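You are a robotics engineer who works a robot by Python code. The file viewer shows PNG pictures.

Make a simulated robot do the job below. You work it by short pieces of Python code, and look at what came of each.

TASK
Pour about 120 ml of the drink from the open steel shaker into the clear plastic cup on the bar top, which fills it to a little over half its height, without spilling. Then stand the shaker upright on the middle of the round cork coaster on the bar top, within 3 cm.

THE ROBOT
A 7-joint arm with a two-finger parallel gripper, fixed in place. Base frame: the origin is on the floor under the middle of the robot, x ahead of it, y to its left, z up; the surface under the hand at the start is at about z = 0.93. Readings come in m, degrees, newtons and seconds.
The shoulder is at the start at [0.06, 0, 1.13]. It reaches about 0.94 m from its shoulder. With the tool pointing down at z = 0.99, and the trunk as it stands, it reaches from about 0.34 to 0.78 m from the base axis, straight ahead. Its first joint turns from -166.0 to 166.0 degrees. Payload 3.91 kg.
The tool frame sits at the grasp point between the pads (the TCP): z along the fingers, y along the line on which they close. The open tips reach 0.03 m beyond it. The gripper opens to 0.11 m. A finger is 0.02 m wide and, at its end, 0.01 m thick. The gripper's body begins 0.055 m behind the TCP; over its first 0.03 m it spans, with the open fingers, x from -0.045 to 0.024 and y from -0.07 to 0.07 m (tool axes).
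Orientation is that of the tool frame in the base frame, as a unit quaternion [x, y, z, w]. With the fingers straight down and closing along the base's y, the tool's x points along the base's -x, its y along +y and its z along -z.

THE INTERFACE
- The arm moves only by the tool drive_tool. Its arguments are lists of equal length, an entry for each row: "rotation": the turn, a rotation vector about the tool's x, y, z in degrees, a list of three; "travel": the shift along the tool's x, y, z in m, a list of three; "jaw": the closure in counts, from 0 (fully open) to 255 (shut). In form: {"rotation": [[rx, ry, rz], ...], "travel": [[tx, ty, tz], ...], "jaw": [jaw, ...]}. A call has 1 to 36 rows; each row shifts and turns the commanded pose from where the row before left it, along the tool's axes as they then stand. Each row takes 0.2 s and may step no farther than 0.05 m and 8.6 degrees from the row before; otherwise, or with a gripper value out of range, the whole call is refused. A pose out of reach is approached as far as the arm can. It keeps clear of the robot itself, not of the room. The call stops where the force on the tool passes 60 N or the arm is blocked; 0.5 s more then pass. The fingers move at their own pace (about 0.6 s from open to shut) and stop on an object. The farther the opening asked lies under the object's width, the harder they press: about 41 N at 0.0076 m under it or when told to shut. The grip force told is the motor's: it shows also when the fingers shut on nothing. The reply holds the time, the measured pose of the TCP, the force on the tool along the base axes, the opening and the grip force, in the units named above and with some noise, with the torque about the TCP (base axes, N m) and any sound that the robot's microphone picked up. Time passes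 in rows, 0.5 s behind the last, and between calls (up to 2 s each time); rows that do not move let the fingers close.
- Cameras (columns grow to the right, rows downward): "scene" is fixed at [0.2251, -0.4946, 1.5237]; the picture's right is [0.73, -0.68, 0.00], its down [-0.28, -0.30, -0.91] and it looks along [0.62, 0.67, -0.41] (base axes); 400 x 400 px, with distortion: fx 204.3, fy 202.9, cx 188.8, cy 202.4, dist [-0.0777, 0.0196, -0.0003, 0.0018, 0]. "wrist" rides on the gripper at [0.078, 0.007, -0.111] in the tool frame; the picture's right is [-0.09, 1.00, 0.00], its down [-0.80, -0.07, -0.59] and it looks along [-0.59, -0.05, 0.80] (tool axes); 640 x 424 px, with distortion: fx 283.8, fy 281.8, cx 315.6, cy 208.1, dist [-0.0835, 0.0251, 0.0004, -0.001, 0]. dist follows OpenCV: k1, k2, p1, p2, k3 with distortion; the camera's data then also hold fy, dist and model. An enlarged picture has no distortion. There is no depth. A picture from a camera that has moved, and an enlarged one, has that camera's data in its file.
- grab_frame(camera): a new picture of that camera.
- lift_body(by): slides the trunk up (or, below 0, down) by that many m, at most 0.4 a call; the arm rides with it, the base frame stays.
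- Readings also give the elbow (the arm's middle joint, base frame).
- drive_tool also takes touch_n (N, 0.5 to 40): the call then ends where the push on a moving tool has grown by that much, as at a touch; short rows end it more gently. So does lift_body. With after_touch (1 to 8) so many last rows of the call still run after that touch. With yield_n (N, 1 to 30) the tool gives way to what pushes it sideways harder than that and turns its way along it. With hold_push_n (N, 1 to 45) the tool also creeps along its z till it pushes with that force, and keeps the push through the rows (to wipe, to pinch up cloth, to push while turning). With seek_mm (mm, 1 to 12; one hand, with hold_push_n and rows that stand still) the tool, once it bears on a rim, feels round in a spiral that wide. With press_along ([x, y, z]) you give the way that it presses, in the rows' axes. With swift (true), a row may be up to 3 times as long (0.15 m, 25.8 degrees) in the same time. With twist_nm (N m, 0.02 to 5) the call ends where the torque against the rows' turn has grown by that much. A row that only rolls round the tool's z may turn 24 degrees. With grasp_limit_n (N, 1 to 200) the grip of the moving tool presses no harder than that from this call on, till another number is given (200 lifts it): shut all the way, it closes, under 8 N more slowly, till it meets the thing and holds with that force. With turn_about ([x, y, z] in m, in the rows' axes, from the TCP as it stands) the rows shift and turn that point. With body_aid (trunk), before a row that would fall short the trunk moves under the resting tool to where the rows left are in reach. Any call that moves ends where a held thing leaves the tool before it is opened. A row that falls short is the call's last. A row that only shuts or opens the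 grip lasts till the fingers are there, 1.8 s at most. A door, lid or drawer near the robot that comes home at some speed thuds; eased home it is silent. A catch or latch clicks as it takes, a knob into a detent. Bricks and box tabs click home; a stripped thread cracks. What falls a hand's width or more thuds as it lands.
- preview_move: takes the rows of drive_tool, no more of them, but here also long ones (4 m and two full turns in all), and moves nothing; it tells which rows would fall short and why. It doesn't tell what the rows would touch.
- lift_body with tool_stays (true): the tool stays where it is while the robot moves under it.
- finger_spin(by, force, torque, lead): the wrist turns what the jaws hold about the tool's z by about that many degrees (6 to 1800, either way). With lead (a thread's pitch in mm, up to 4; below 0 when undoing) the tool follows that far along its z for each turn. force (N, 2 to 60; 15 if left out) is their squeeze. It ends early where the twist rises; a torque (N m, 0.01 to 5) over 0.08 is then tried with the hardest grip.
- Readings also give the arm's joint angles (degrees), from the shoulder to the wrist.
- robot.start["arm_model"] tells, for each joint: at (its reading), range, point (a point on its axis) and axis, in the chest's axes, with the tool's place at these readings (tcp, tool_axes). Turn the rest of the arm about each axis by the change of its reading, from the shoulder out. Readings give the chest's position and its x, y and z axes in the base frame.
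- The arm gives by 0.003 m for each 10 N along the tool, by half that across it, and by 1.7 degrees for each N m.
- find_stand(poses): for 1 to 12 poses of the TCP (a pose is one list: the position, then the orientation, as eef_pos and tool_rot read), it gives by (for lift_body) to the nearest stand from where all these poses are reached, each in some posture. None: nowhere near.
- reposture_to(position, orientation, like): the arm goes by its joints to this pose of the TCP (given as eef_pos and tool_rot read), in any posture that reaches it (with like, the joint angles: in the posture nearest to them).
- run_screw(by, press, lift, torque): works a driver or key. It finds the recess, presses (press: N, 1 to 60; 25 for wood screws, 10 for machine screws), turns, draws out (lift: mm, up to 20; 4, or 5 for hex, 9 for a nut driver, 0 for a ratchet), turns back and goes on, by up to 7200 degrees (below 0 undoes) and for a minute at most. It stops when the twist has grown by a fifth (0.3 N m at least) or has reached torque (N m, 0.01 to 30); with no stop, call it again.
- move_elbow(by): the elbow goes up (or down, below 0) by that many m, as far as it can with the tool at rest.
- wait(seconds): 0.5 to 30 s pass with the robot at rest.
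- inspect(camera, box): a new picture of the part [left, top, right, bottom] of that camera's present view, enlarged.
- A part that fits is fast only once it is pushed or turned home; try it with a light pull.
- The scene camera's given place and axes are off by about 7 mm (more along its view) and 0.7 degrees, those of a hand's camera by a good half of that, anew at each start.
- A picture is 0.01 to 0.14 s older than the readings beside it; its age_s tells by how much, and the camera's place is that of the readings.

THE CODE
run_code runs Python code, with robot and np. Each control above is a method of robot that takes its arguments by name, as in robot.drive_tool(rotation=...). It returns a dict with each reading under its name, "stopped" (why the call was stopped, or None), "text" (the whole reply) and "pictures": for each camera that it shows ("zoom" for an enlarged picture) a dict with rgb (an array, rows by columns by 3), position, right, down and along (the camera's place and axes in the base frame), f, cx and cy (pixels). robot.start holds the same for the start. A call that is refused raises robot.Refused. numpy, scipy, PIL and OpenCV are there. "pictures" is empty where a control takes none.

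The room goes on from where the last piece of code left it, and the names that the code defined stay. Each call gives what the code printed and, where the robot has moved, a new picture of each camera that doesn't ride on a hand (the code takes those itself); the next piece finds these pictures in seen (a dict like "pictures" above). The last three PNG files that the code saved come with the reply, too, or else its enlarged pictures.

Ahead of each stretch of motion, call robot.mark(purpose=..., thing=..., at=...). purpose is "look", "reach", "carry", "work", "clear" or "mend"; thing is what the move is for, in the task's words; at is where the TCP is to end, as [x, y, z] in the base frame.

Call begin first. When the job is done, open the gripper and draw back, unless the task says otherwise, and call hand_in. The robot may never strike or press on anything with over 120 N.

Request:
begin()

```text
The code runs in /workdir/runs/start0.
clock: 0.0
eef_pos: [0.4459, 0.0627, 1.2499]
tool_rot: [-0.001, 1.0, 0.0, 0.0]
force: [0.4, -0.4, 0.0]
ft_torque: [0.05, -0.01, 0.0]
width: 0.11
grip_force: 0.1
joint angles: [-4.8, 0.9, 4.4, 104.3, -0.1, 74.8, 9.2]
elbow: [0.104, 0.007, 1.5078]
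trunk travel left (down, up): [-0.575, 0.035]
chest position: [-0.0002, 0.0001, 1.1296]
chest axes: [[1.0, 0.0004, 0.0], [-0.0004, 1.0, -0.0001], [0.0, 0.0001, 1.0]]
at 0 s; pictures: scene
```

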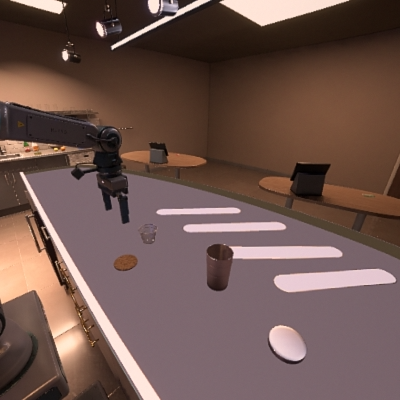

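```python
import numpy as np, cv2
from PIL import Image
print(robot.start.keys())
print(robot.start['arm_model'])
print({k:v for k,v in robot.start['pictures']['scene'].items() if k!='rgb'})
w=robot.grab_frame(camera='wrist')
print(w['text'])
Image.fromarray(w['pictures']['wrist']['rgb']).save('w0.png')
z1=robot.inspect(camera='scene',box=[100,205,180,285])
z2=robot.inspect(camera='scene',box=[180,225,260,305])
Image.fromarray(z1['pictures']['zoom']['rgb']).save('z1.png')
Image.fromarray(z2['pictures']['zoom']['rgb']).save('z2.png')
print({k:v for k,v in z1['pictures']['zoom'].items() if k!='rgb'}, z1['pictures']['zoom']['rgb'].shape)
print({k:v for k,v in w['pictures']['wrist'].items() if k!='rgb'})
```

```text
dict_keys(['stopped', 'text', 'clock', 'eef_pos', 'tool_rot', 'force', 'ft_torque', 'width', 'grip_force', 'joint angles', 'elbow', 'trunk travel left (down, up)', 'chest position', 'chest axes', 'pictures', 'arm_model'])
{'at': [-4.82, 0.88, 4.43, 104.29, -0.06, 74.83, 9.24], 'range': [[-164.0, 164.0], [-84.0, 118.0], [-147.0, 147.0], [2.0, 147.0], [-164.0, 164.0], [-115.0, 115.0], [-172.0, 172.0]], 'point': [[0.06, -0.0001, -0.1599], [0.06, -0.0001, 0.0001], [0.0617, 0.0, 0.1141], [0.1031, 0.0064, 0.3794], [0.2195, 0.0254, 0.3866], [0.4462, 0.0624, 0.3243], [0.4462, 0.0625, 0.2543]], 'axis': [[0.0, 0.0001, -1.0], [-0.0841, 0.9965, 0.0001], [0.0153, 0.0012, 0.9999], [-0.1609, 0.987, 0.0013], [0.9525, 0.1556, -0.2617], [-0.1612, 0.9869, 0.0003], [0.0, 0.0003, -1.0]], 'slides': [False, False, False, False, False, False, False], 'tcp': [0.4462, 0.0625, 0.1193], 'tool_axes': [[-1.0, -0.0005, 0.0], [-0.0005, 1.0, 0.0003], [0.0, 0.0003, -1.0]]}
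{'position': array([ 0.2251, -0.4946,  1.5237]), 'right': array([ 0.7314, -0.6819,  0.    ]), 'down': array([-0.2776, -0.2978, -0.9134]), 'along': array([ 0.6229,  0.6681, -0.4071]), 'f': 204.3, 'cx': 188.8, 'cy': 202.4, 'fy': 202.9, 'dist': array([-0.0777,  0.0196, -0.0003,  0.0018,  0.    ]), 'model': 'radial', 'age_s': 0.083}
taken
{'position': array([ 0.2251, -0.4946,  1.5237]), 'right': array([ 0.7314, -0.6819,  0.    ]), 'down': array([-0.2776, -0.2978, -0.9134]), 'along': array([ 0.6229,  0.6681, -0.4071]), 'f': 983.8, 'cx': 441.5, 'cy': -12.5, 'age_s': 0.083} (400, 400, 3)
{'position': array([0.3681, 0.0696, 1.3596]), 'right': array([ 8.650e-02,  9.963e-01, -3.000e-04]), 'down': array([ 0.801 , -0.0694,  0.5946]), 'along': array([ 0.5924, -0.0517, -0.804 ]), 'f': 283.8, 'cx': 315.6, 'cy': 208.1, 'fy': 281.8, 'dist': array([-0.0835,  0.0251,  0.0004, -0.001 ,  0.    ]), 'model': 'radial', 'age_s': 0.086}
at 0 s; pictures: w0.png, z1.png, z2.png
```

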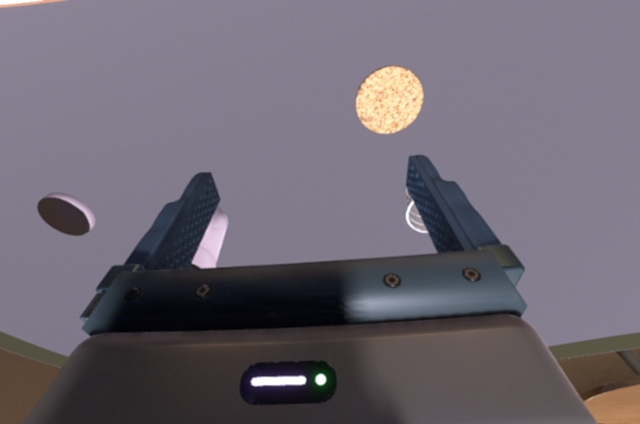

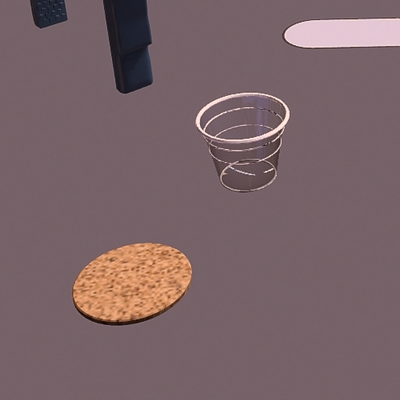

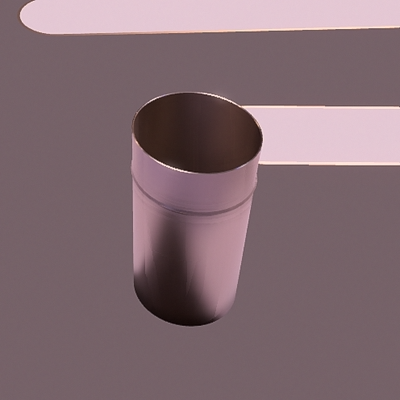

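```python
from scipy.spatial.transform import Rotation as Rot
from scipy.optimize import least_squares
def zoom(cam,box,name,up=2):
    z=robot.inspect(camera=cam,box=box)['pictures']['zoom']
    im=Image.fromarray(z['rgb']); 
    im.resize((im.width*up,im.height*up),Image.BICUBIC).save(name)
    print(name,{k:v for k,v in z.items() if k!='rgb'},z['rgb'].shape)
    return z
zc=zoom('scene',[128,212,170,254],'zc.png')
zs=zoom('scene',[188,234,252,298],'zs.png')
zk=zoom('scene',[104,242,146,284],'zk.png')
W0=w['pictures']['wrist']; S0=robot.start['pictures']['scene']
```

```text
zc.png {'position': array([ 0.2251, -0.4946,  1.5237]), 'right': array([ 0.7314, -0.6819,  0.    ]), 'down': array([-0.2776, -0.2978, -0.9134]), 'along': array([ 0.6229,  0.6681, -0.4071]), 'f': 1900.3, 'cx': 574.3, 'cy': -89.9, 'age_s': 0.083} (400, 400, 3)
zs.png {'position': array([ 0.2251, -0.4946,  1.5237]), 'right': array([ 0.7314, -0.6819,  0.    ]), 'down': array([-0.2776, -0.2978, -0.9134]), 'along': array([ 0.6229,  0.6681, -0.4071]), 'f': 1226.7, 'cx': 9.0, 'cy': -191.5, 'age_s': 0.083} (400, 400, 3)
zk.png {'position': array([ 0.2251, -0.4946,  1.5237]), 'right': array([ 0.7314, -0.6819,  0.    ]), 'down': array([-0.2776, -0.2978, -0.9134]), 'along': array([ 0.6229,  0.6681, -0.4071]), 'f': 1845.1, 'cx': 788.7, 'cy': -362.8, 'age_s': 0.083} (400, 400, 3)
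at 0 s; pictures: zc.png, zs.png, zk.png
```

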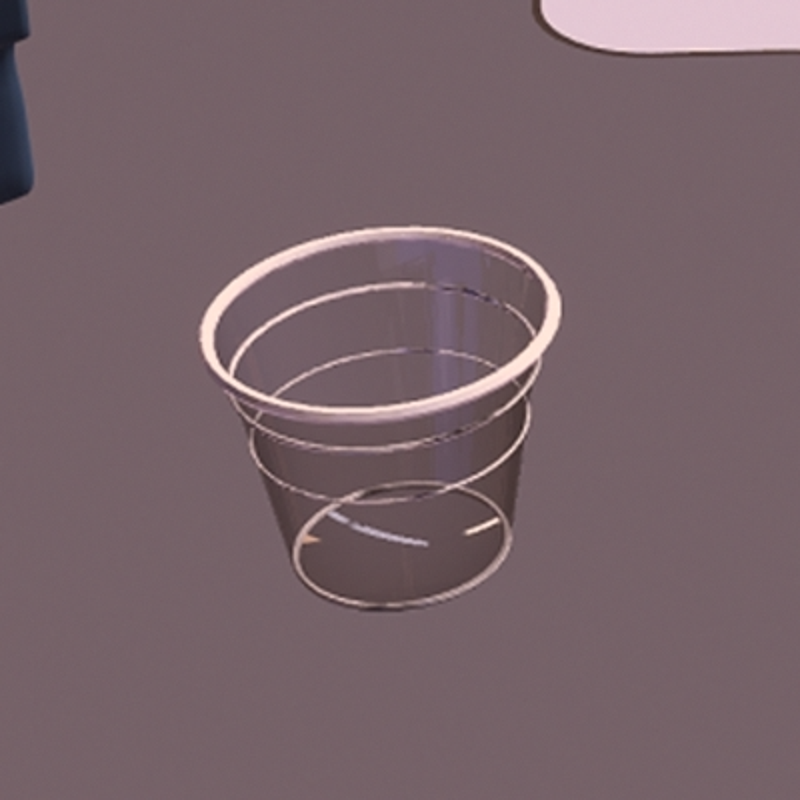

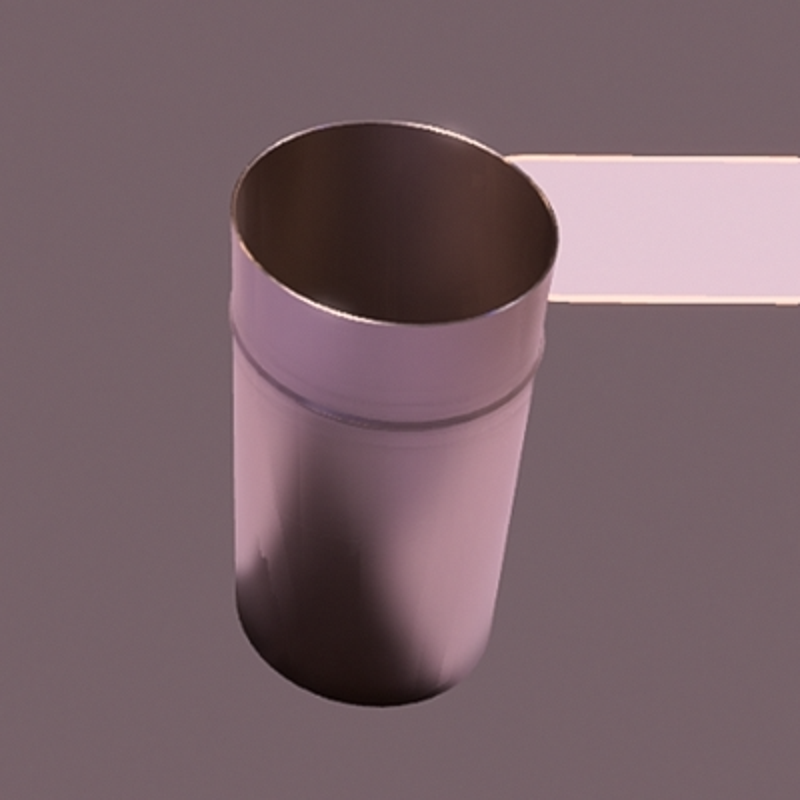

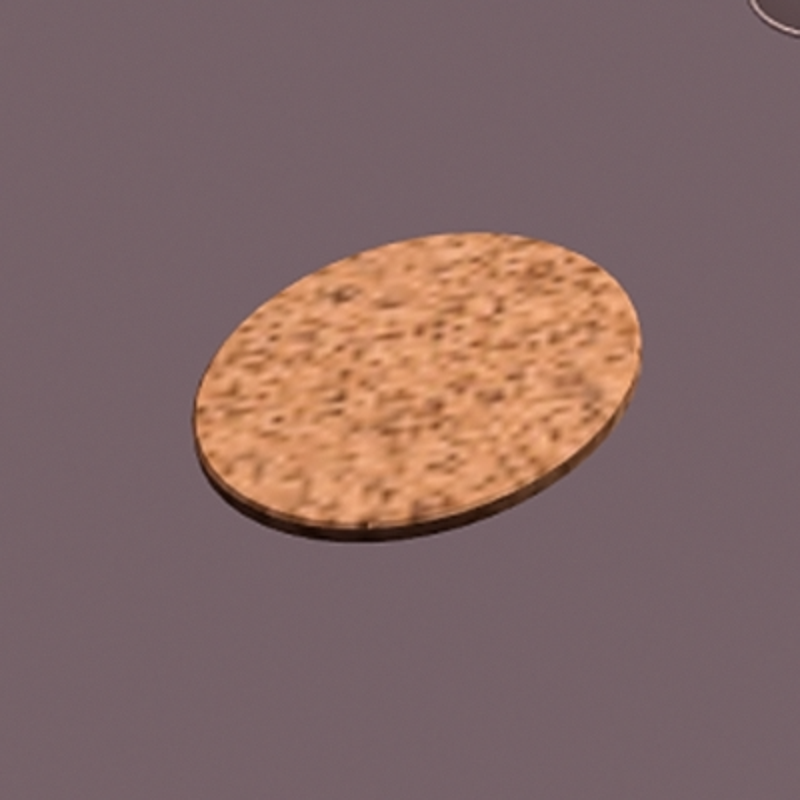

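```python
wk=zoom('wrist',[340,50,440,150],'wk.png',1)
wc=zoom('wrist',[375,170,465,260],'wc.png',1)
ws=zoom('wrist',[160,180,270,290],'ws.png',1)
```

```text
wk.png {'position': array([0.3681, 0.0696, 1.3596]), 'right': array([ 8.650e-02,  9.963e-01, -3.000e-04]), 'down': array([ 0.801 , -0.0694,  0.5946]), 'along': array([ 0.5924, -0.0517, -0.804 ]), 'f': 1119.6, 'cx': 15.8, 'cy': 654.3, 'age_s': 0.086} (422, 640, 3)
wc.png {'position': array([0.3681, 0.0696, 1.3596]), 'right': array([ 8.650e-02,  9.963e-01, -3.000e-04]), 'down': array([ 0.801 , -0.0694,  0.5946]), 'along': array([ 0.5924, -0.0517, -0.804 ]), 'f': 1288.5, 'cx': -163.5, 'cy': 178.9, 'age_s': 0.086} (422, 640, 3)
ws.png {'position': array([0.3681, 0.0696, 1.3596]), 'right': array([ 8.650e-02,  9.963e-01, -3.000e-04]), 'down': array([ 0.801 , -0.0694,  0.5946]), 'along': array([ 0.5924, -0.0517, -0.804 ]), 'f': 1052.8, 'cx': 701.3, 'cy': 107.7, 'age_s': 0.086} (422, 640, 3)
at 0 s; pictures: wk.png, wc.png, ws.png
```

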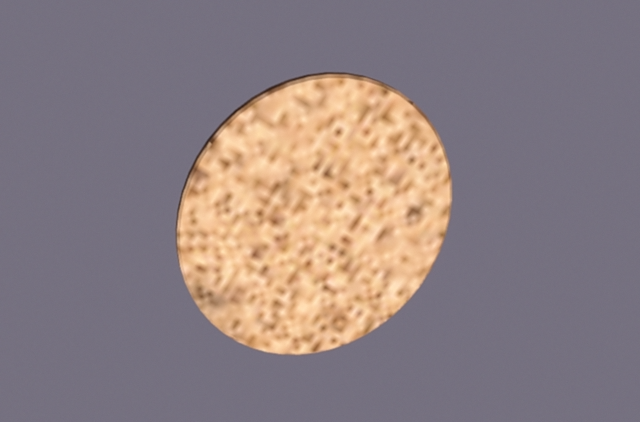

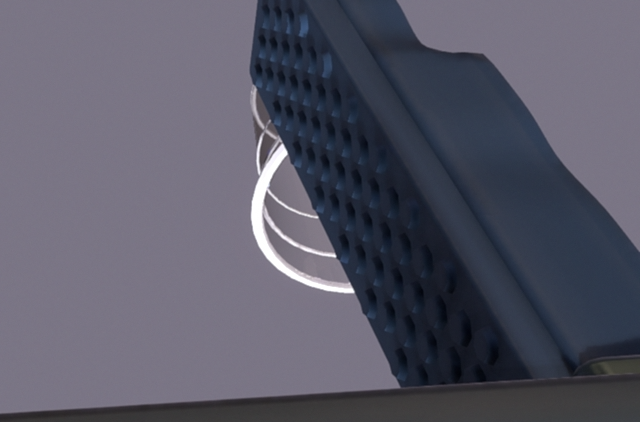

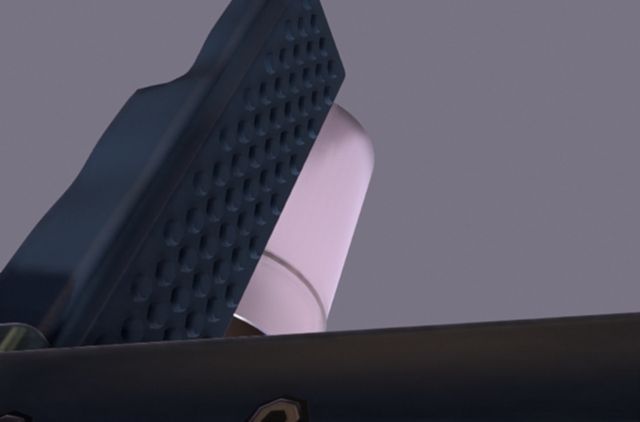

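```python
def ray(c,u,v):
    if 'dist' in c and c.get('dist') is not None:
        K=np.array([[c['f'],0,c['cx']],[0,c.get('fy',c['f']),c['cy']],[0,0,1]])
        p=cv2.undistortPoints(np.array([[[u,v]]],float),K,np.array(c['dist']))[0,0]
        x,y=p
    else:
        x=(u-c['cx'])/c['f']; y=(v-c['cy'])/c['f']
    d=np.array(c['along'])+x*np.array(c['right'])+y*np.array(c['down'])
    return d/np.linalg.norm(d)
def hit(c,u,v,z):
    d=ray(c,u,v); p=np.array(c['position']); return p+d*(z-p[2])/d[2]
def proj(c,P):
    P=np.atleast_2d(P)-np.array(c['position'])
    x=P@c['right']/(P@c['along']); y=P@c['down']/(P@c['along'])
    if c.get('dist') is not None:
        k1,k2,p1,p2,k3=c['dist']; r2=x*x+y*y; s=1+k1*r2+k2*r2**2
        x,y=x*s+2*p1*x*y+p2*(r2+2*x*x), y*s+p1*(r2+2*y*y)+2*p2*x*y
    return np.c_[c['cx']+c['f']*x,c['cy']+c.get('fy',c['f'])*y]
def circ(c,pts,z,s=1):
    P=np.array([hit(c,(u+.5)/s-.5,(v+.5)/s-.5,z)[:2] for u,v in pts])
    r=least_squares(lambda a:np.linalg.norm(P-a[:2],axis=1)-a[2],[*P.mean(0),.04])
    return np.round(r.x,4),round(float(np.std(r.fun)),5)
k_s=[(194,418),(230,340),(330,265),(470,232),(580,258),(641,340),(600,430),(500,495),(370,528),(260,508),(210,468)]
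k_w=[(179,240),(195,170),(250,105),(330,76),(400,97),(452,190),(430,270),(370,332),(295,354),(220,328),(188,285)]
for z in [.92,.93,.935,.94,.95]:
    print(z,circ(zk,k_s,z,2),circ(wk,k_w,z))
c_rim=[(200,337),(240,282),(320,241),(420,226),(510,245),(561,305),(530,358),(450,402),(340,421),(250,403),(212,372)]
c_base=[(292,555),(320,510),(410,481),(480,494),(514,535),(480,584),(390,610),(320,595)]
c_rim_w=[(251,210),(258,180),(281,145),(256,240),(280,272),(320,290),(352,293)]
print('cup base',circ(zc,c_base,.93,2))
for z in [.98,.99,1.0,1.01,1.02]:
    print('cup rim',z,circ(zc,c_rim,z,2),circ(wc,c_rim_w,z))
s_rim=[(230,210),(260,155),(370,120),(470,140),(530,180),(559,240),(530,295),(420,325),(330,312),(260,270)]
s_base=[(237,610),(260,657),(320,697),(385,707),(450,690),(485,655)]
print('sh base',circ(zs,s_base,.93,2))
for z in [1.06,1.07,1.08,1.09,1.10,1.11]:
    print('sh rim',z,circ(zs,s_rim,z,2))
print('lid',hit(S0,287,344,.945),hit(W0,66,214,.945))
print('edge',[hit(S0,u,v,.93).round(3) for u,v in [(20,172),(60,262),(100,330),(143,398)]])
```

```text
0.92 (array([0.5017, 0.211 , 0.0518]), 0.00053) (array([0.4995, 0.1718, 0.0509]), 0.00023)
0.93 (array([0.4971, 0.1994, 0.0509]), 0.00052) (array([0.4965, 0.1694, 0.0498]), 0.00023)
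0.935 (array([0.4948, 0.1935, 0.0505]), 0.00051) (array([0.495 , 0.1683, 0.0492]), 0.00023)
0.94 (array([0.4925, 0.1877, 0.0501]), 0.00051) (array([0.4935, 0.1671, 0.0486]), 0.00022)
0.95 (array([0.488 , 0.176 , 0.0492]), 0.0005) (array([0.4905, 0.1648, 0.0475]), 0.00022)
cup base (array([0.661 , 0.2672, 0.0296]), 0.00039)
cup rim 0.98 (array([0.678 , 0.2965, 0.0486]), 0.00097) (array([0.6727, 0.2462, 0.0483]), 0.0001)
cup rim 0.99 (array([0.6696, 0.282 , 0.0477]), 0.00096) (array([0.6647, 0.2415, 0.047 ]), 0.0001)
cup rim 1.0 (array([0.6613, 0.2674, 0.0468]), 0.00094) (array([0.6567, 0.2369, 0.0457]), 0.0001)
cup rim 1.01 (array([0.653 , 0.2529, 0.0459]), 0.00092) (array([0.6486, 0.2322, 0.0445]), 0.0001)
cup rim 1.02 (array([0.6446, 0.2383, 0.045 ]), 0.0009) (array([0.6406, 0.2276, 0.0432]), 9e-05)
sh base (array([ 0.6959, -0.1476,  0.0399]), 0.00014)
sh rim 1.06 (array([ 0.7155, -0.1334,  0.0486]), 0.00038)
sh rim 1.07 (array([ 0.7049, -0.1412,  0.0476]), 0.00037)
sh rim 1.08 (array([ 0.6943, -0.1489,  0.0465]), 0.00036)
sh rim 1.09 (array([ 0.6837, -0.1567,  0.0455]), 0.00035)
sh rim 1.1 (array([ 0.6732, -0.1645,  0.0444]), 0.00034)
sh rim 1.11 (array([ 0.6626, -0.1723,  0.0434]), 0.00033)
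lid [ 0.64832375 -0.43733514  0.945     ] [ 0.64579257 -0.44205004  0.945     ]
edge [array([0.289, 2.464, 0.93 ]), array([0.275, 0.392, 0.93 ]), array([ 0.288, -0.033,  0.93 ]), array([ 0.296, -0.263,  0.93 ])]
at 0 s; pictures: none, as the robot has not moved
```

```python
from scipy.spatial.transform import Slerp
def Rtool(yaw,pitch=0,roll=0):
    # camera on top; pitch>0: fingers point down
    y=np.radians(yaw);p=np.radians(pitch)
    z=np.array([np.cos(y)*np.cos(p),np.sin(y)*np.cos(p),-np.sin(p)])
    x=np.array([np.cos(y)*np.sin(p),np.sin(y)*np.sin(p),np.cos(p)])
    R=Rot.from_matrix(np.c_[x,np.cross(z,x),z])
    h=np.array([np.cos(y),np.sin(y),0])
    return Rot.from_rotvec(h*np.radians(roll))*R
def rows(p0,R0,poses):
    T=[];Q=[];p=np.array(p0,float);R=R0
    for pn,Rn in poses:
        T.append(R.inv().apply(np.array(pn)-p).tolist()); Q.append(np.degrees((R.inv()*Rn).as_rotvec()).tolist())
        p=np.array(pn,float);R=Rn
    return Q,T
st=robot.start
P0=np.array(st['eef_pos']);R0=Rot.from_quat(st['tool_rot'])
SH=np.array([.69,-.155]);CUP=np.array([.655,.24]);CO=np.array([.495,.17])
def hv(yaw): return np.array([np.cos(np.radians(yaw)),np.sin(np.radians(yaw)),0])
for yaw in [-40,-55]:
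    g=np.r_[SH,1.02]
    poses=[(g-hv(yaw)*.14+[0,0,.14],Rtool(yaw,45)),(g-hv(yaw)*.11,Rtool(yaw,5)),(g,Rtool(yaw,5)),(g+[0,0,.12],Rtool(yaw,5)),
      ([.70,.32,1.14],Rtool(-25,5)),([.69,.31,1.07],Rtool(-25,5,45)),([.68,.29,1.07],Rtool(-25,5,90)),([.70,.32,1.14],Rtool(-25,5)),(np.r_[CO,1.14],Rtool(-30,5)),(np.r_[CO,1.025],Rtool(-30,5)),(np.r_[CO,1.025]-hv(-30)*.1,Rtool(-30,5))]
    Q,T=rows(P0,R0,poses)
    print(np.round(np.linalg.norm(Q,axis=1)))
    for n in [3,7,len(Q)]:
        try:
            r=robot.preview_move(rotation=Q[:n],travel=T[:n],jaw=[0]*n); print(yaw,n,r)
        except Exception as e: print(e)
```

```text
[143.  40.   0.   0.  15.  45.  45.  90.   5.   0.   0.]
-40 3 {'stopped': None, 'text': 'every row is in reach', 'every row is in reach': '', 'pictures': {}}
-40 7 {'stopped': None, 'text': 'every row is in reach', 'every row is in reach': '', 'pictures': {}}
-40 11 {'stopped': None, 'text': 'every row is in reach', 'every row is in reach': '', 'pictures': {}}
[129.  40.   0.   0.  30.  45.  45.  90.   5.   0.   0.]
-55 3 {'stopped': None, 'text': 'every row is in reach', 'every row is in reach': '', 'pictures': {}}
-55 7 {'stopped': None, 'text': 'every row is in reach', 'every row is in reach': '', 'pictures': {}}
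-55 11 {'stopped': None, 'text': 'every row is in reach', 'every row is in reach': '', 'pictures': {}}
at 0 s; pictures: scene
```

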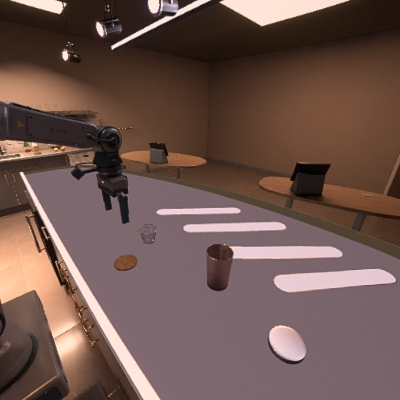

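```python
AM=st['arm_model']; q0=np.array(AM['at']); CH=np.array(st['chest position'])
PT=np.array(AM['point']);AX=np.array(AM['axis']);AX/=np.linalg.norm(AX,axis=1)[:,None]
def fk(q,ch=CH):
    R=np.eye(3);t=np.zeros(3);pts=[];axs=[]
    for i in range(7):
        pts.append(R@PT[i]+t);axs.append(R@AX[i])
        Ri=Rot.from_rotvec(AX[i]*np.radians(q[i]-q0[i])).as_matrix()
        t=R@(PT[i]-Ri@PT[i])+t;R=R@Ri
    return R@np.array(AM['tcp'])+t+ch,Rot.from_matrix(R@np.array(AM['tool_axes']).T),np.array(pts)+ch,np.array(axs)
def ik(q,p,R):
    q=q.copy()
    for _ in range(30):
        pc,Rc,pts,axs=fk(q)
        e=np.r_[p-pc,(R*Rc.inv()).as_rotvec()]
        if np.linalg.norm(e)<1e-4:break
        J=np.r_[np.cross(axs,pc-pts).T,axs.T]
        q+=np.degrees(J.T@np.linalg.solve(J@J.T+1e-4*np.eye(6),e))
    return q
def track(q,p,R,poses,n=15):
    for pn,Rn in poses:
        s=Slerp([0,1],Rot.concatenate([R,Rn]))
        for t in np.linspace(0,1,n+1)[1:]:
            q=ik(q,p+(np.array(pn)-p)*t,s(t))
        p=np.array(pn);R=Rn
        f=fk(q);print(np.round(p,3),np.round(q),'elbow',f[2][3].round(2),'wrist',f[2][5].round(2))
    return q
for yaw,y2 in [(-40,-25),(-50,-10)]:
    g=np.r_[SH,1.02]
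    poses=[(g-hv(yaw)*.14+[0,0,.14],Rtool(yaw,45)),(g-hv(yaw)*.11,Rtool(yaw,5)),(g,Rtool(yaw,5)),(g+[0,0,.12],Rtool(yaw,5)),
      ([.70,.32,1.14],Rtool(y2,5)),([.69,.31,1.07],Rtool(y2,5,45)),([.68,.29,1.07],Rtool(y2,5,90)),([.70,.32,1.14],Rtool(y2,5)),(np.r_[CO,1.14],Rtool(-30,5)),(np.r_[CO,1.025],Rtool(-30,5)),(np.r_[CO,1.025]-hv(-30)*.1,Rtool(-30,5))]
    track(q0.copy(),P0,R0,poses);print()
```

```text
[ 0.583 -0.065  1.16 ] [  1.  12.   6. 117. -66.  34. -85.] elbow [0.18 0.   1.49] wrist [0.47 0.03 1.31]
[ 0.606 -0.084  1.02 ] [  -8.   44.   -2.  125. -132.   77.   -7.] elbow [0.35 0.04 1.38] wrist [0.45 0.05 1.04]
[ 0.69  -0.155  1.02 ] [  -2.   49.   -6.  110. -139.   66.  -11.] elbow [0.37 0.   1.35] wrist [ 0.53 -0.02  1.04]
[ 0.69  -0.155  1.14 ] [  -2.   34.   -6.  111. -135.   56.  -21.] elbow [0.3  0.01 1.42] wrist [ 0.53 -0.02  1.16]
[0.7  0.32 1.14] [ -36.   50.    9.   79. -106.   73.  -51.] elbow [0.31 0.19 1.35] wrist [0.51 0.41 1.16]
[0.69 0.31 1.07] [ -33.   54.   12.   86. -115.   76.    4.] elbow [0.33 0.19 1.32] wrist [0.5  0.38 1.08]
[0.68 0.29 1.07] [ -29.   54.   17.   92. -123.   82.   53.] elbow [0.34 0.17 1.33] wrist [0.49 0.36 1.07]
[0.7  0.32 1.14] [ -36.   50.    9.   79. -106.   73.  -51.] elbow [0.31 0.19 1.35] wrist [0.51 0.41 1.16]
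[0.495 0.17  1.14 ] [ -37.   25.   11.  130. -102.   84.  -26.] elbow [0.21 0.12 1.46] wrist [0.32 0.27 1.16]
[0.495 0.17  1.025] [ -38.   43.    9.  129. -105.   89.  -10.] elbow [0.28 0.18 1.38] wrist [0.32 0.27 1.04]
[0.408 0.22  1.025] [-47.  44.  16. 130. -92.  96.  -7.] elbow [0.25 0.22 1.38] wrist [0.23 0.32 1.04]

[ 0.6   -0.048  1.16 ] [ -1.  17.   8. 109. -62.  46. -79.] elbow [0.21 0.01 1.48] wrist [0.51 0.06 1.31]
[ 0.619 -0.071  1.02 ] [ -15.   47.   -5.  117. -115.   75.  -13.] elbow [0.35 0.08 1.36] wrist [0.49 0.09 1.04]
[ 0.69  -0.155  1.02 ] [  -7.   51.   -9.  104. -123.   65.  -17.] elbow [0.38 0.03 1.34] wrist [0.56 0.   1.04]
[ 0.69  -0.155  1.14 ] [  -8.   37.  -10.  106. -119.   59.  -29.] elbow [0.32 0.03 1.41] wrist [0.56 0.   1.16]
[0.7  0.32 1.14] [ -35.   44.    6.   91. -120.   61.  -41.] elbow [0.3  0.17 1.38] wrist [0.5  0.36 1.16]
[0.69 0.31 1.07] [ -29.   50.   13.   96. -133.   69.   13.] elbow [0.33 0.16 1.35] wrist [0.49 0.33 1.08]
[0.68 0.29 1.07] [ -20.   51.   22.  101. -141.   77.   58.] elbow [0.35 0.12 1.34] wrist [0.48 0.31 1.07]
[0.7  0.32 1.14] [ -35.   44.    6.   91. -120.   61.  -41.] elbow [0.3  0.17 1.38] wrist [0.5  0.36 1.16]
[0.495 0.17  1.14 ] [ -39.   25.    8.  130. -101.   83.  -25.] elbow [0.21 0.13 1.46] wrist [0.32 0.27 1.16]
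[0.495 0.17  1.025] [ -40.   43.    7.  129. -104.   88.   -9.] elbow [0.28 0.19 1.38] wrist [0.32 0.27 1.04]
[0.408 0.22  1.025] [-49.  43.  14. 130. -91.  95.  -7.] elbow [0.24 0.22 1.38] wrist [0.23 0.32 1.04]
at 0 s; pictures: none, as the robot has not moved
```

```python
cur={'p':P0.copy(),'R':R0,'jaw':0}
log=[]
def go(poses,jaw=None,show=True,**kw):
    Q,T=rows(cur['p'],cur['R'],poses)
    J=jaw if isinstance(jaw,list) else [cur['jaw'] if jaw is None else jaw]*len(Q)
    r=robot.drive_tool(rotation=Q,travel=T,jaw=[int(j) for j in J],**kw)
    cur['jaw']=J[-1]
    if r['stopped']:
        cur['p']=np.array(r['eef_pos']);cur['R']=Rot.from_quat(r['tool_rot'])
    else:
        cur['p']=np.array(poses[-1][0],float);cur['R']=poses[-1][1]
    log.append(r)
    if show:
        print(r['text']); print('err mm',np.round(1000*(np.array(r['eef_pos'])-poses[-1][0]),1),'deg',np.round(np.degrees((Rot.from_quat(r['tool_rot'])*poses[-1][1].inv()).as_rotvec()),2))
    return r
def ease(n,a=.25):
    t=(np.arange(n)+.5)/n
    v=np.minimum(1,np.minimum(t,1-t)/a); return np.cumsum(v)/v.sum()
def line(p,R,n,a=.25):
    s=Slerp([0,1],Rot.concatenate([cur['R'],R]))
    return [(cur['p']+(np.array(p)-cur['p'])*t,s(min(t,1))) for t in ease(n,a)]
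def chk(poses):
    Q,T=rows(cur['p'],cur['R'],poses); print('max step',np.linalg.norm(Q,axis=1).max().round(2),np.linalg.norm(T,axis=1).max().round(4),len(Q))
    print(robot.preview_move(rotation=Q,travel=T,jaw=[cur['jaw']]*len(Q))['text'])
YAW=-40
wp=np.r_[SH,1.02]-hv(YAW)*.135+[0,0,.15]
poses=line(wp,Rtool(YAW,45),21,.15)
chk(poses)
robot.mark(purpose='reach',thing='steel shaker',at=[.69,-.155,1.02])
r=go(poses)
W1=robot.grab_frame(camera='wrist')['pictures']['wrist'];Image.fromarray(W1['rgb']).save('w1.png')
```

```text
max step 8.01 0.0117 21
every row is in reach
clock: 4.7
eef_pos: [0.5856, -0.0671, 1.1702]
tool_rot: [0.867, -0.319, 0.359, 0.132]
force: [-0.1, -0.7, 0.4]
ft_torque: [-0.01, 0.04, -0.01]
width: 0.11
grip_force: 0.0
joint angles: [1.7, 11.7, 5.8, 115.1, -63.2, 34.6, -87.8]
elbow: [0.1727, 0.001, 1.4927]
joints allow a turn about the tool's z of: [360.0, -80.0]
trunk travel left (down, up): [-0.575, 0.035]
chest position: [-0.0002, 0.0, 1.1296]
chest axes: [[1.0, 0.0, 0.0], [0.0, 1.0, 0.0], [0.0, 0.0, 1.0]]
err mm [-1.   1.1  0.2] deg [ 0.02  0.01 -0.4 ]
at 5 s; pictures: scene, w1.png
```

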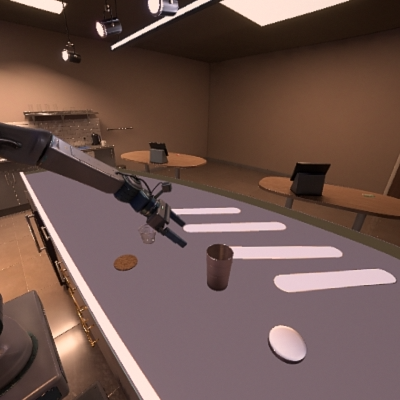

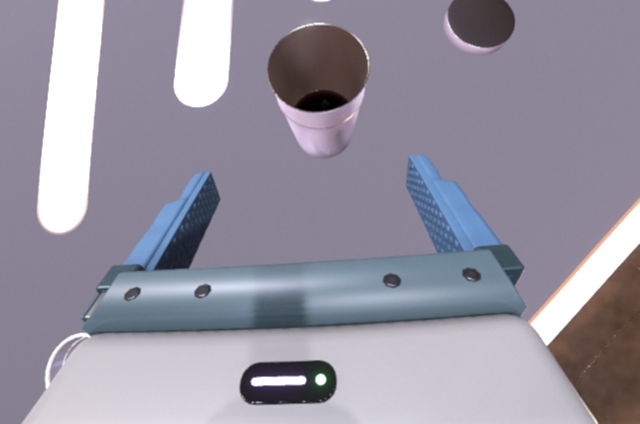

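```python
r1=r
ws1=zoom('wrist',[245,15,395,165],'ws1.png',2)
wc1=zoom('wrist',[30,320,110,400],'wc1.png',1)
zf1=zoom('scene',[150,200,200,250],'zf1.png',2)
```

```text
ws1.png {'position': array([ 0.5646, -0.0584,  1.3036]), 'right': array([-0.6906, -0.7206, -0.0632]), 'down': array([-0.7078,  0.6912, -0.1462]), 'along': array([ 0.1491, -0.0563, -0.9872]), 'f': 751.4, 'cx': 307.1, 'cy': 537.6, 'age_s': 0.071} (422, 640, 3)
wc1.png {'position': array([ 0.5646, -0.0584,  1.3036]), 'right': array([-0.6906, -0.7206, -0.0632]), 'down': array([-0.7078,  0.6912, -0.1462]), 'along': array([ 0.1491, -0.0563, -0.9872]), 'f': 1350.8, 'cx': 1559.4, 'cy': -562.0, 'age_s': 0.071} (422, 640, 3)
zf1.png {'position': array([ 0.2251, -0.4946,  1.5237]), 'right': array([ 0.7314, -0.6819,  0.    ]), 'down': array([-0.2776, -0.2978, -0.9134]), 'along': array([ 0.6229,  0.6681, -0.4071]), 'f': 1611.1, 'cx': 310.1, 'cy': 18.8, 'age_s': 0.101} (400, 400, 3)
at 5 s; pictures: ws1.png, wc1.png, zf1.png
```

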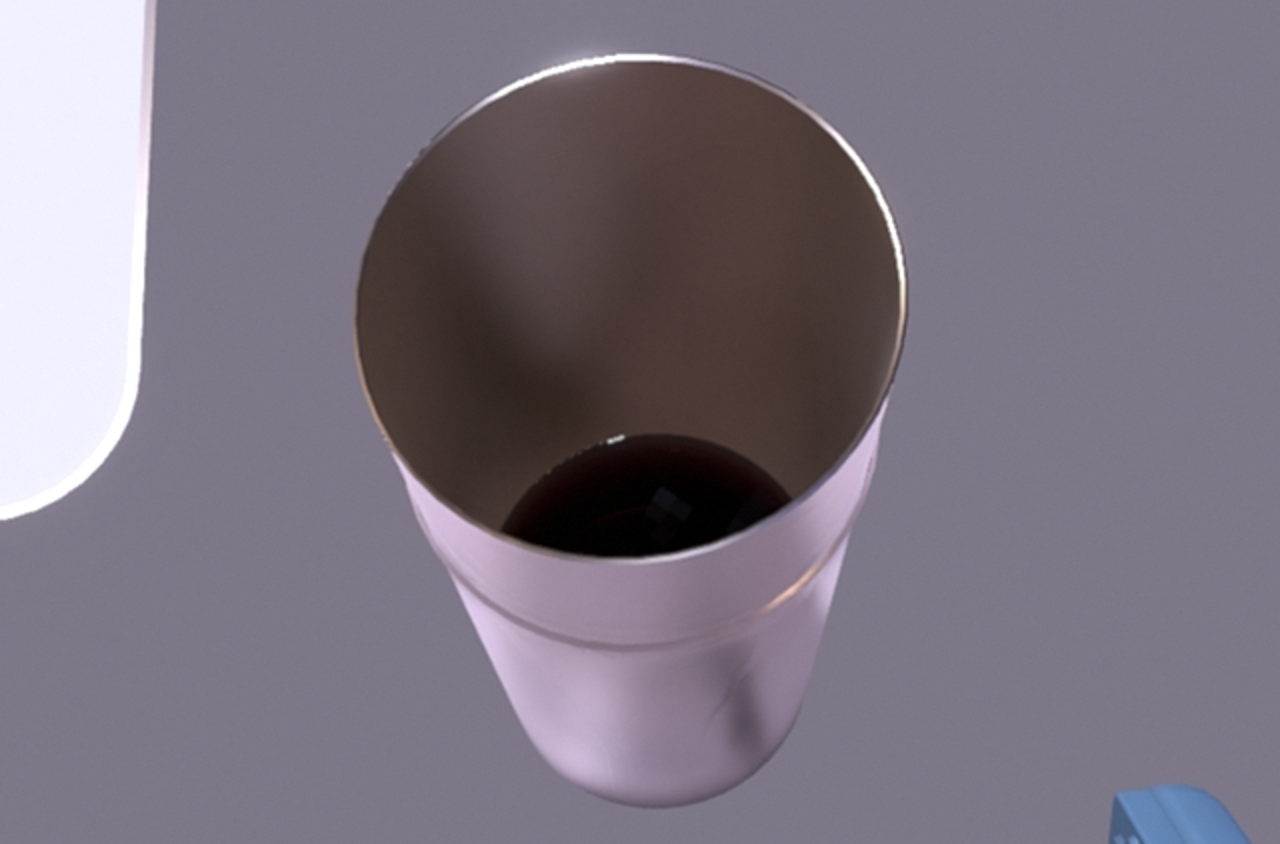

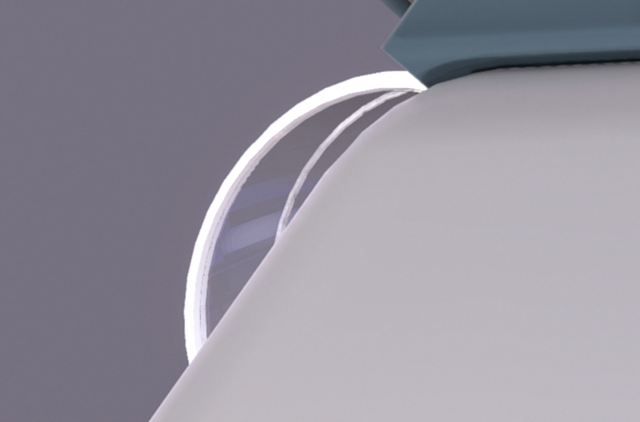

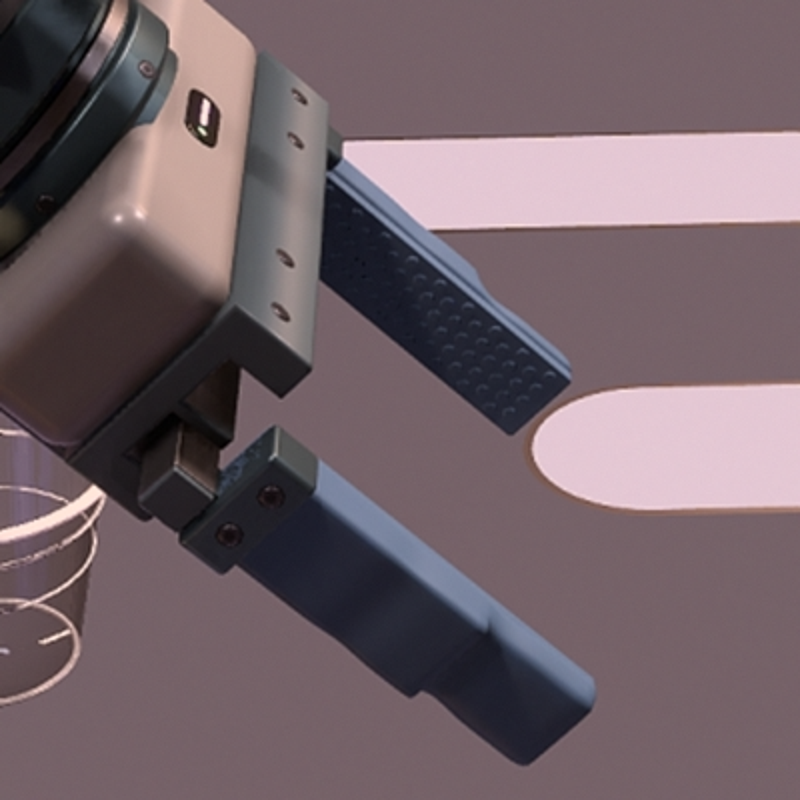

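```python
def sc(pts,s): return [((u+.5)/s-.5,(v+.5)/s-.5) for u,v in pts]
def adj(c,kind,x,Rt=None):
    c=dict(c)
    if kind=='s': dp=x[0:3];dR=Rot.from_rotvec(x[3:6])
    else: dp=Rt.apply(x[6:9]);dR=Rot.from_rotvec(Rt.apply(x[9:12]))
    c['position']=np.array(c['position'])+dp
    for k in ['right','down','along']: c[k]=dR.apply(np.array(c[k]))
    return c
def pose(r): return np.array(r['eef_pos']),Rot.from_quat(r['tool_rot'])
P1,R1=pose(r1)
s_rim1=[(355,318),(385,205),(470,108),(560,65),(640,54),(740,71),(830,124),(885,195),(908,295),(885,405),(810,495),(720,544),(630,561),(520,543),(440,502),(378,422)]
s_base1=[(545,757),(590,791),(655,807),(720,794),(770,757)]
s_liq1=[(503,528),(550,471),(610,441),(660,434),(730,450),(790,497)]
c_rim1=[(189,362),(185,310),(196,245),(225,182),(270,126),(330,86),(390,71)]
c_rim=[(199,337),(240,277),(320,240),(420,226),(510,245),(561,305),(530,361),(450,402),(340,422),(250,405),(212,374)]
names=['zt','kx','ky','kr','cx','cy','cz','cr','cb','sx','sy','sz','sr','sb']
x0=np.r_[np.zeros(12),.93,.495,.17,.05,.655,.24,1.0,.046,.029,.69,-.155,1.078,.046,.039]
# (camera, kind, tool rotation, points, object)
OBS=[(zk,'s',None,sc(k_s,2),'k'),(wk,'w',R0,k_w,'k'),(zc,'s',None,sc(c_rim,2),'c'),(zc,'s',None,sc(c_base,2),'cb'),(wc,'w',R0,c_rim_w,'c'),(wc1,'w',R1,c_rim1,'c'),
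 (zs,'s',None,sc(s_rim,2),'s'),(zs,'s',None,sc(s_base,2),'sb'),(ws1,'w',R1,sc(s_rim1,2),'s'),(ws1,'w',R1,sc(s_base1,2),'sb')]
PTS=[(zf1,'s',None,sc([(571,381)],2)[0],P1+R1.apply([.01,-.055,.03])),(zf1,'s',None,sc([(513,435)],2)[0],P1+R1.apply([-.01,-.055,.03])),(zf1,'s',None,sc([(590,678)],2)[0],P1+R1.apply([.01,.055,.03])),
 (ws,'w',R0,(345,74),P0+R0.apply([-.01,-.055,.03])),(wc,'w',R0,(250,77),P0+R0.apply([-.01,.055,.03])),(ws1,'w',R1,sc([(1117,793)],2)[0],P1+R1.apply([.01,.055,.03]))]
def res(x,det=False):
    d=dict(zip(names,x[12:]));out=[x[0:3]/.006,x[3:6]/np.radians(.5),x[6:9]/.003,x[9:12]/np.radians(.3),[(d['zt']-.93)/.004]]
    C={'k':(d['kx'],d['ky'],d['zt']+.005,d['kr']),'c':(d['cx'],d['cy'],d['cz'],d['cr']),'cb':(d['cx'],d['cy'],d['zt']+.001,d['cb']),'s':(d['sx'],d['sy'],d['sz'],d['sr']),'sb':(d['sx'],d['sy'],d['zt']+.003,d['sb'])}
    for c,k,Rt,pts,o in OBS:
        ca=adj(c,k,x,Rt);a=C[o]
        P=np.array([hit(ca,u,v,a[2])[:2] for u,v in pts]);e=np.linalg.norm(P-a[:2],axis=1)-a[3]
        out.append(e/.001)
        if det:print(o,k,np.round(e*1000,1))
    for c,k,Rt,uv,P in PTS:
        ca=adj(c,k,x,Rt);dist=(P-ca['position'])@ca['along'];e=(proj(ca,P)[0]-uv)/ca['f']*dist
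        out.append(e/.001)
        if det:print('pt',k,np.round(e*1000,1))
    return np.concatenate(out)
sol=least_squares(res,x0,x_scale=.01);X=sol.x;res(X,True)
sd=np.sqrt(np.diag(np.linalg.inv(sol.jac.T@sol.jac)))
print(X[:3].round(4),np.degrees(X[3:6]).round(2),X[6:9].round(4),np.degrees(X[9:12]).round(2))
D=dict(zip(names,X[12:]));print({k:(round(v,4),round(s,4)) for k,v,s in zip(names,X[12:],sd[12:])})
ca=adj(ws1,'w',X,R1)
for z in np.arange(.95,1.01,.005):
    P=np.array([hit(ca,u,v,z)[:2] for u,v in sc(s_liq1,2)]);print(round(z,3),np.linalg.norm(P-[D['sx'],D['sy']],axis=1).round(4), round(D['sb']+(D['sr']-D['sb'])*(z-D['zt'])/(D['sz']-D['zt']),4))
```

```text
k s [ 0.1 -0.6  0.2  0.5 -0.8  0.4  0.5 -0.4  0.4 -0.1 -0.1]
k w [-0.1 -0.1  0.1  0.2 -0.5  0.4  0.   0.  -0.1 -0.3 -0.1]
c s [-0.4 -0.4 -0.2  0.7  0.  -0.3 -0.6 -0.9  1.1  1.  -0.4]
cb s [-0.2  0.4  0.3 -0.4  0.2  0.2 -0.  -0.5]
c w [ 0.   0.1  0.  -0.1  0.3  0.4  0.1]
c w [ 0.1  0.1 -0.1 -0.4 -0.2  0.   0.1]
s s [ 0.7  0.   0.3 -0.2 -0.6  0.   0.2 -0.9  0.1  0.3]
sb s [ 0.6  0.5  0.1 -0.2  0.4  1. ]
s w [ 0.  -0.2  0.   0.1 -0.1 -0.2 -0.2  0.  -0.   0.4  0.1 -0.1 -0.1 -0.2
  0.4  0.2]
sb w [-0.1 -0.6 -0.6 -0.5 -0.5]
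pt s [-0. -0.]
pt s [-1.2  0.5]
pt s [0.1 0.1]
pt w [ 0.2 -0.4]
pt w [ 0.1 -0.8]
pt w [0.3 0.2]
[ 0.0048 -0.0042 -0.0035] [-0.51  0.26 -0.15] [0.0033 0.0036 0.0006] [ 0.06 -0.24  0.09]
{'zt': (np.float64(0.93), np.float64(0.0016)), 'kx': (np.float64(0.4936), np.float64(0.0009)), 'ky': (np.float64(0.1711), np.float64(0.0011)), 'kr': (np.float64(0.0492), np.float64(0.0003)), 'cx': (np.float64(0.6553), np.float64(0.0013)), 'cy': (np.float64(0.2399), np.float64(0.0011)), 'cz': (np.float64(1.0002), np.float64(0.0014)), 'cr': (np.float64(0.0458), np.float64(0.0004)), 'cb': (np.float64(0.0287), np.float64(0.0004)), 'sx': (np.float64(0.6889), np.float64(0.0009)), 'sy': (np.float64(-0.1653), np.float64(0.0008)), 'sz': (np.float64(1.0801), np.float64(0.0009)), 'sr': (np.float64(0.0454), np.float64(0.0003)), 'sb': (np.float64(0.038), np.float64(0.0006))}
0.95 [0.0501 0.0538 0.0553 0.0555 0.0537 0.05  ] 0.039
0.955 [0.0479 0.051  0.0523 0.0524 0.0509 0.0478] 0.0392
0.96 [0.0457 0.0483 0.0493 0.0494 0.0481 0.0456] 0.0395
0.965 [0.0437 0.0455 0.0463 0.0464 0.0454 0.0435] 0.0397
0.97 [0.0416 0.0428 0.0433 0.0433 0.0426 0.0415] 0.04
0.975 [0.0397 0.0401 0.0403 0.0403 0.0399 0.0395] 0.0402
0.98 [0.0379 0.0375 0.0373 0.0373 0.0373 0.0377] 0.0405
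0.985 [0.0363 0.0349 0.0343 0.0342 0.0347 0.036 ] 0.0407
0.99 [0.0347 0.0324 0.0313 0.0312 0.0321 0.0345] 0.041
0.995 [0.0334 0.03   0.0283 0.0282 0.0296 0.0331] 0.0412
1.0 [0.0322 0.0277 0.0253 0.0252 0.0273 0.0319] 0.0414
1.005 [0.0312 0.0255 0.0224 0.0222 0.025  0.0309] 0.0417
1.01 [0.0305 0.0235 0.0194 0.0192 0.0229 0.0302] 0.0419
at 5 s; pictures: none, as the robot has not moved
```

```python
SH=np.array([D['sx'],D['sy']]);CUP=np.array([D['cx'],D['cy']]);CO=np.array([D['kx'],D['ky']])
h=hv(YAW)
G=np.r_[SH,1.016]-h*.002
def bez(C,n,a=.25):
    C=[np.array(c,float) for c in C]
    t=np.linspace(0,1,400)[:,None]
    from math import comb
    m=len(C)-1
    B=sum(comb(m,i)*t**i*(1-t)**(m-i)*C[i] for i in range(m+1))
    s=np.r_[0,np.cumsum(np.linalg.norm(np.diff(B,axis=0),axis=1))];s/=s[-1]
    e=ease(n,a)
    return np.c_[[np.interp(e,s,B[:,k]) for k in range(3)]].T,e
def ss(t): t=np.clip(t,0,1);return t*t*(3-2*t)
pts,e=bez([cur['p'],cur['p']+[0,0,-.09],G-h*.135,G],16,.3)
poses=[(p,Rtool(YAW,45-40*ss(t/.7))) for p,t in zip(pts,e)]
for p,R in poses:
    o=[]
    for k in [(.024,0,-.055),(-.045,0,-.055),(.078,0,-.085),(0,-.055,.03),(0,.055,.03)]:
        P=p+R.apply(k);o.append((round(np.linalg.norm(P[:2]-SH)-.0455,3),round(P[2],3)))
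    print(np.round(p,3),np.array(o).ravel())
chk(poses)
r=go(poses)
W2=robot.grab_frame(camera='wrist')['pictures']['wrist'];Image.fromarray(W2['rgb']).save('w2.png')
z=zoom('scene',[170,220,250,300],'z.png',2)
```

```text
[ 0.587 -0.068  1.168] [0.117 1.224 0.166 1.175 0.1   1.283 0.09  1.146 0.083 1.146]
[ 0.587 -0.068  1.161] [0.118 1.217 0.166 1.167 0.101 1.276 0.09  1.14  0.083 1.14 ]
[ 0.587 -0.068  1.149] [0.119 1.205 0.166 1.154 0.103 1.264 0.089 1.129 0.082 1.129]
[ 0.587 -0.069  1.133] [0.121 1.187 0.166 1.135 0.109 1.248 0.088 1.114 0.081 1.114]
[ 0.587 -0.07   1.113] [0.125 1.164 0.164 1.107 0.119 1.225 0.084 1.096 0.078 1.096]
[ 0.59  -0.074  1.091] [0.127 1.138 0.159 1.076 0.129 1.199 0.079 1.077 0.073 1.077]
[ 0.594 -0.079  1.07 ] [0.126 1.111 0.15  1.046 0.136 1.172 0.071 1.06  0.066 1.06 ]
[ 0.602 -0.088  1.052] [0.119 1.087 0.135 1.02  0.136 1.147 0.059 1.045 0.056 1.045]
[ 0.614 -0.099  1.037] [0.106 1.068 0.115 1.    0.128 1.126 0.045 1.033 0.042 1.033]
[ 0.628 -0.113  1.027] [0.087 1.056 0.094 0.987 0.112 1.113 0.03  1.025 0.028 1.025]
[ 0.644 -0.127  1.021] [0.066 1.05  0.072 0.981 0.091 1.106 0.017 1.019 0.016 1.019]
[ 0.659 -0.14   1.018] [0.046 1.047 0.052 0.978 0.071 1.103 0.01  1.015 0.01  1.015]
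[ 0.672 -0.151  1.017] [0.03  1.045 0.036 0.977 0.055 1.102 0.01  1.014 0.01  1.014]
[ 0.68  -0.158  1.016] [0.018 1.045 0.024 0.976 0.044 1.101 0.013 1.013 0.013 1.013]
[ 0.686 -0.163  1.016] [0.011 1.045 0.018 0.976 0.037 1.101 0.015 1.013 0.015 1.013]
[ 0.687 -0.164  1.016] [0.009 1.045 0.015 0.976 0.034 1.101 0.016 1.013 0.016 1.013]
max step 7.59 0.022 16
every row is in reach
clock: 8.3
eef_pos: [0.6891, -0.1659, 1.0149]
tool_rot: [0.692, -0.253, 0.635, 0.231]
force: [-0.3, 0.5, 0.2]
ft_torque: [0.01, 0.03, 0.0]
width: 0.11
grip_force: 0.0
joint angles: [-1.3, 50.0, -6.7, 109.7, -139.8, 65.9, -8.9]
elbow: [0.3718, -0.0012, 1.3433]
joints allow a turn about the tool's z of: [220.0, -250.0]
trunk travel left (down, up): [-0.575, 0.035]
chest position: [-0.0001, 0.0001, 1.1296]
chest axes: [[1.0, 0.0, -0.0001], [0.0, 1.0, -0.0001], [0.0001, 0.0001, 1.0]]
err mm [ 1.7 -1.9 -1.1] deg [ 0.04 -0.1  -0.08]
z.png {'position': array([ 0.2251, -0.4946,  1.5237]), 'right': array([ 0.7314, -0.6819,  0.    ]), 'down': array([-0.2776, -0.2978, -0.9134]), 'along': array([ 0.6229,  0.6681, -0.4071]), 'f': 986.0, 'cx': 95.5, 'cy': -85.7, 'age_s': 0.099} (400, 400, 3)
at 8 s; pictures: scene, w2.png, z.png
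```

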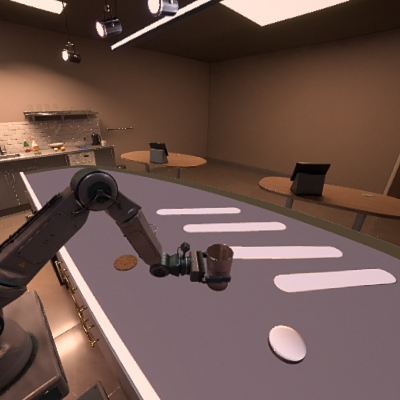

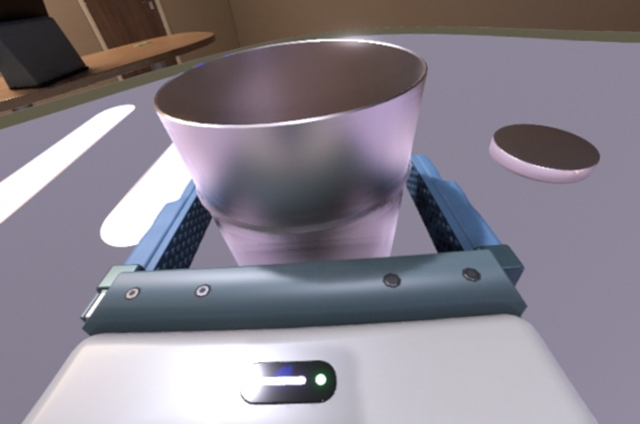

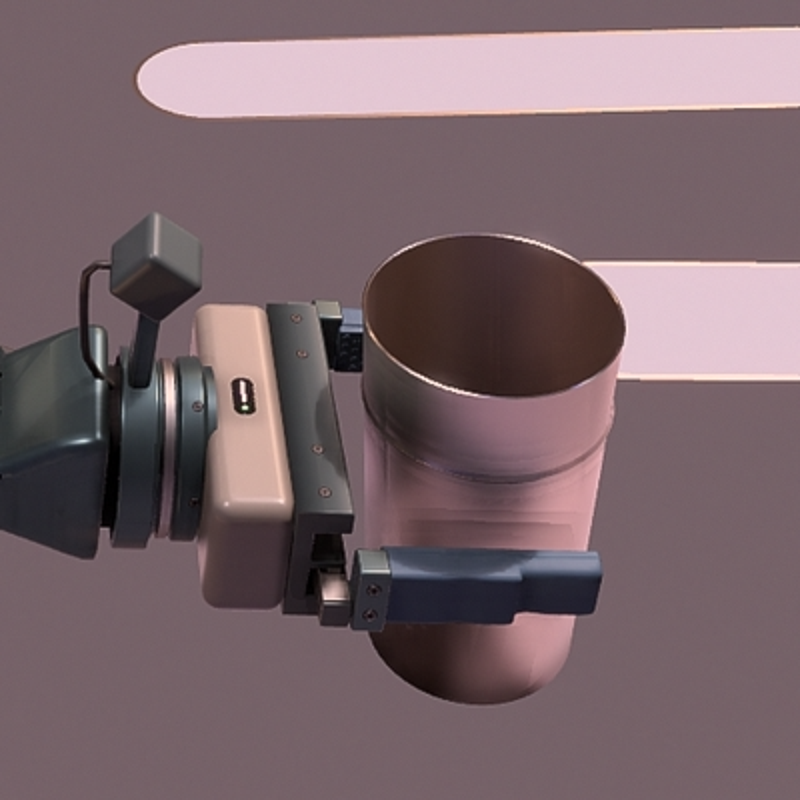

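```python
r2=r;P2,R2=pose(r2)
ws2=zoom('wrist',[140,0,440,198],'ws2.png',2)
from PIL import ImageDraw
def overlay(c,kind,Rt,circles,name,up=2,pts=()):
    ca=adj(c,kind,X,Rt)
    im=Image.fromarray(c['rgb']);im=im.resize((im.width*up,im.height*up),Image.BICUBIC);d=ImageDraw.Draw(im)
    for P in circles:
        for u,v in (proj(ca,P)+.5)*up-.5: d.ellipse([u-1.2,v-1.2,u+1.2,v+1.2],fill=(0,255,0))
    im.save(name)
def ring(c,r,R=None,n=48):
    a=np.linspace(0,2*np.pi,n,endpoint=False);P=np.c_[r*np.cos(a),r*np.sin(a),0*a]
    return np.array(c)+(P if R is None else R.apply(P))
overlay(ws2,'w',R2,[ring([*SH,D['sz']],D['sr'])],'ws2.png')
```

```text
ws2.png {'position': array([ 0.6036, -0.1044,  1.1018]), 'right': array([-0.6463, -0.7579, -0.0886]), 'down': array([-0.4604,  0.4799, -0.7468]), 'along': array([ 0.6085, -0.442 , -0.6591]), 'f': 563.6, 'cx': 374.2, 'cy': 442.5, 'age_s': 0.103} (422, 640, 3)
at 8 s; pictures: ws2.png
```

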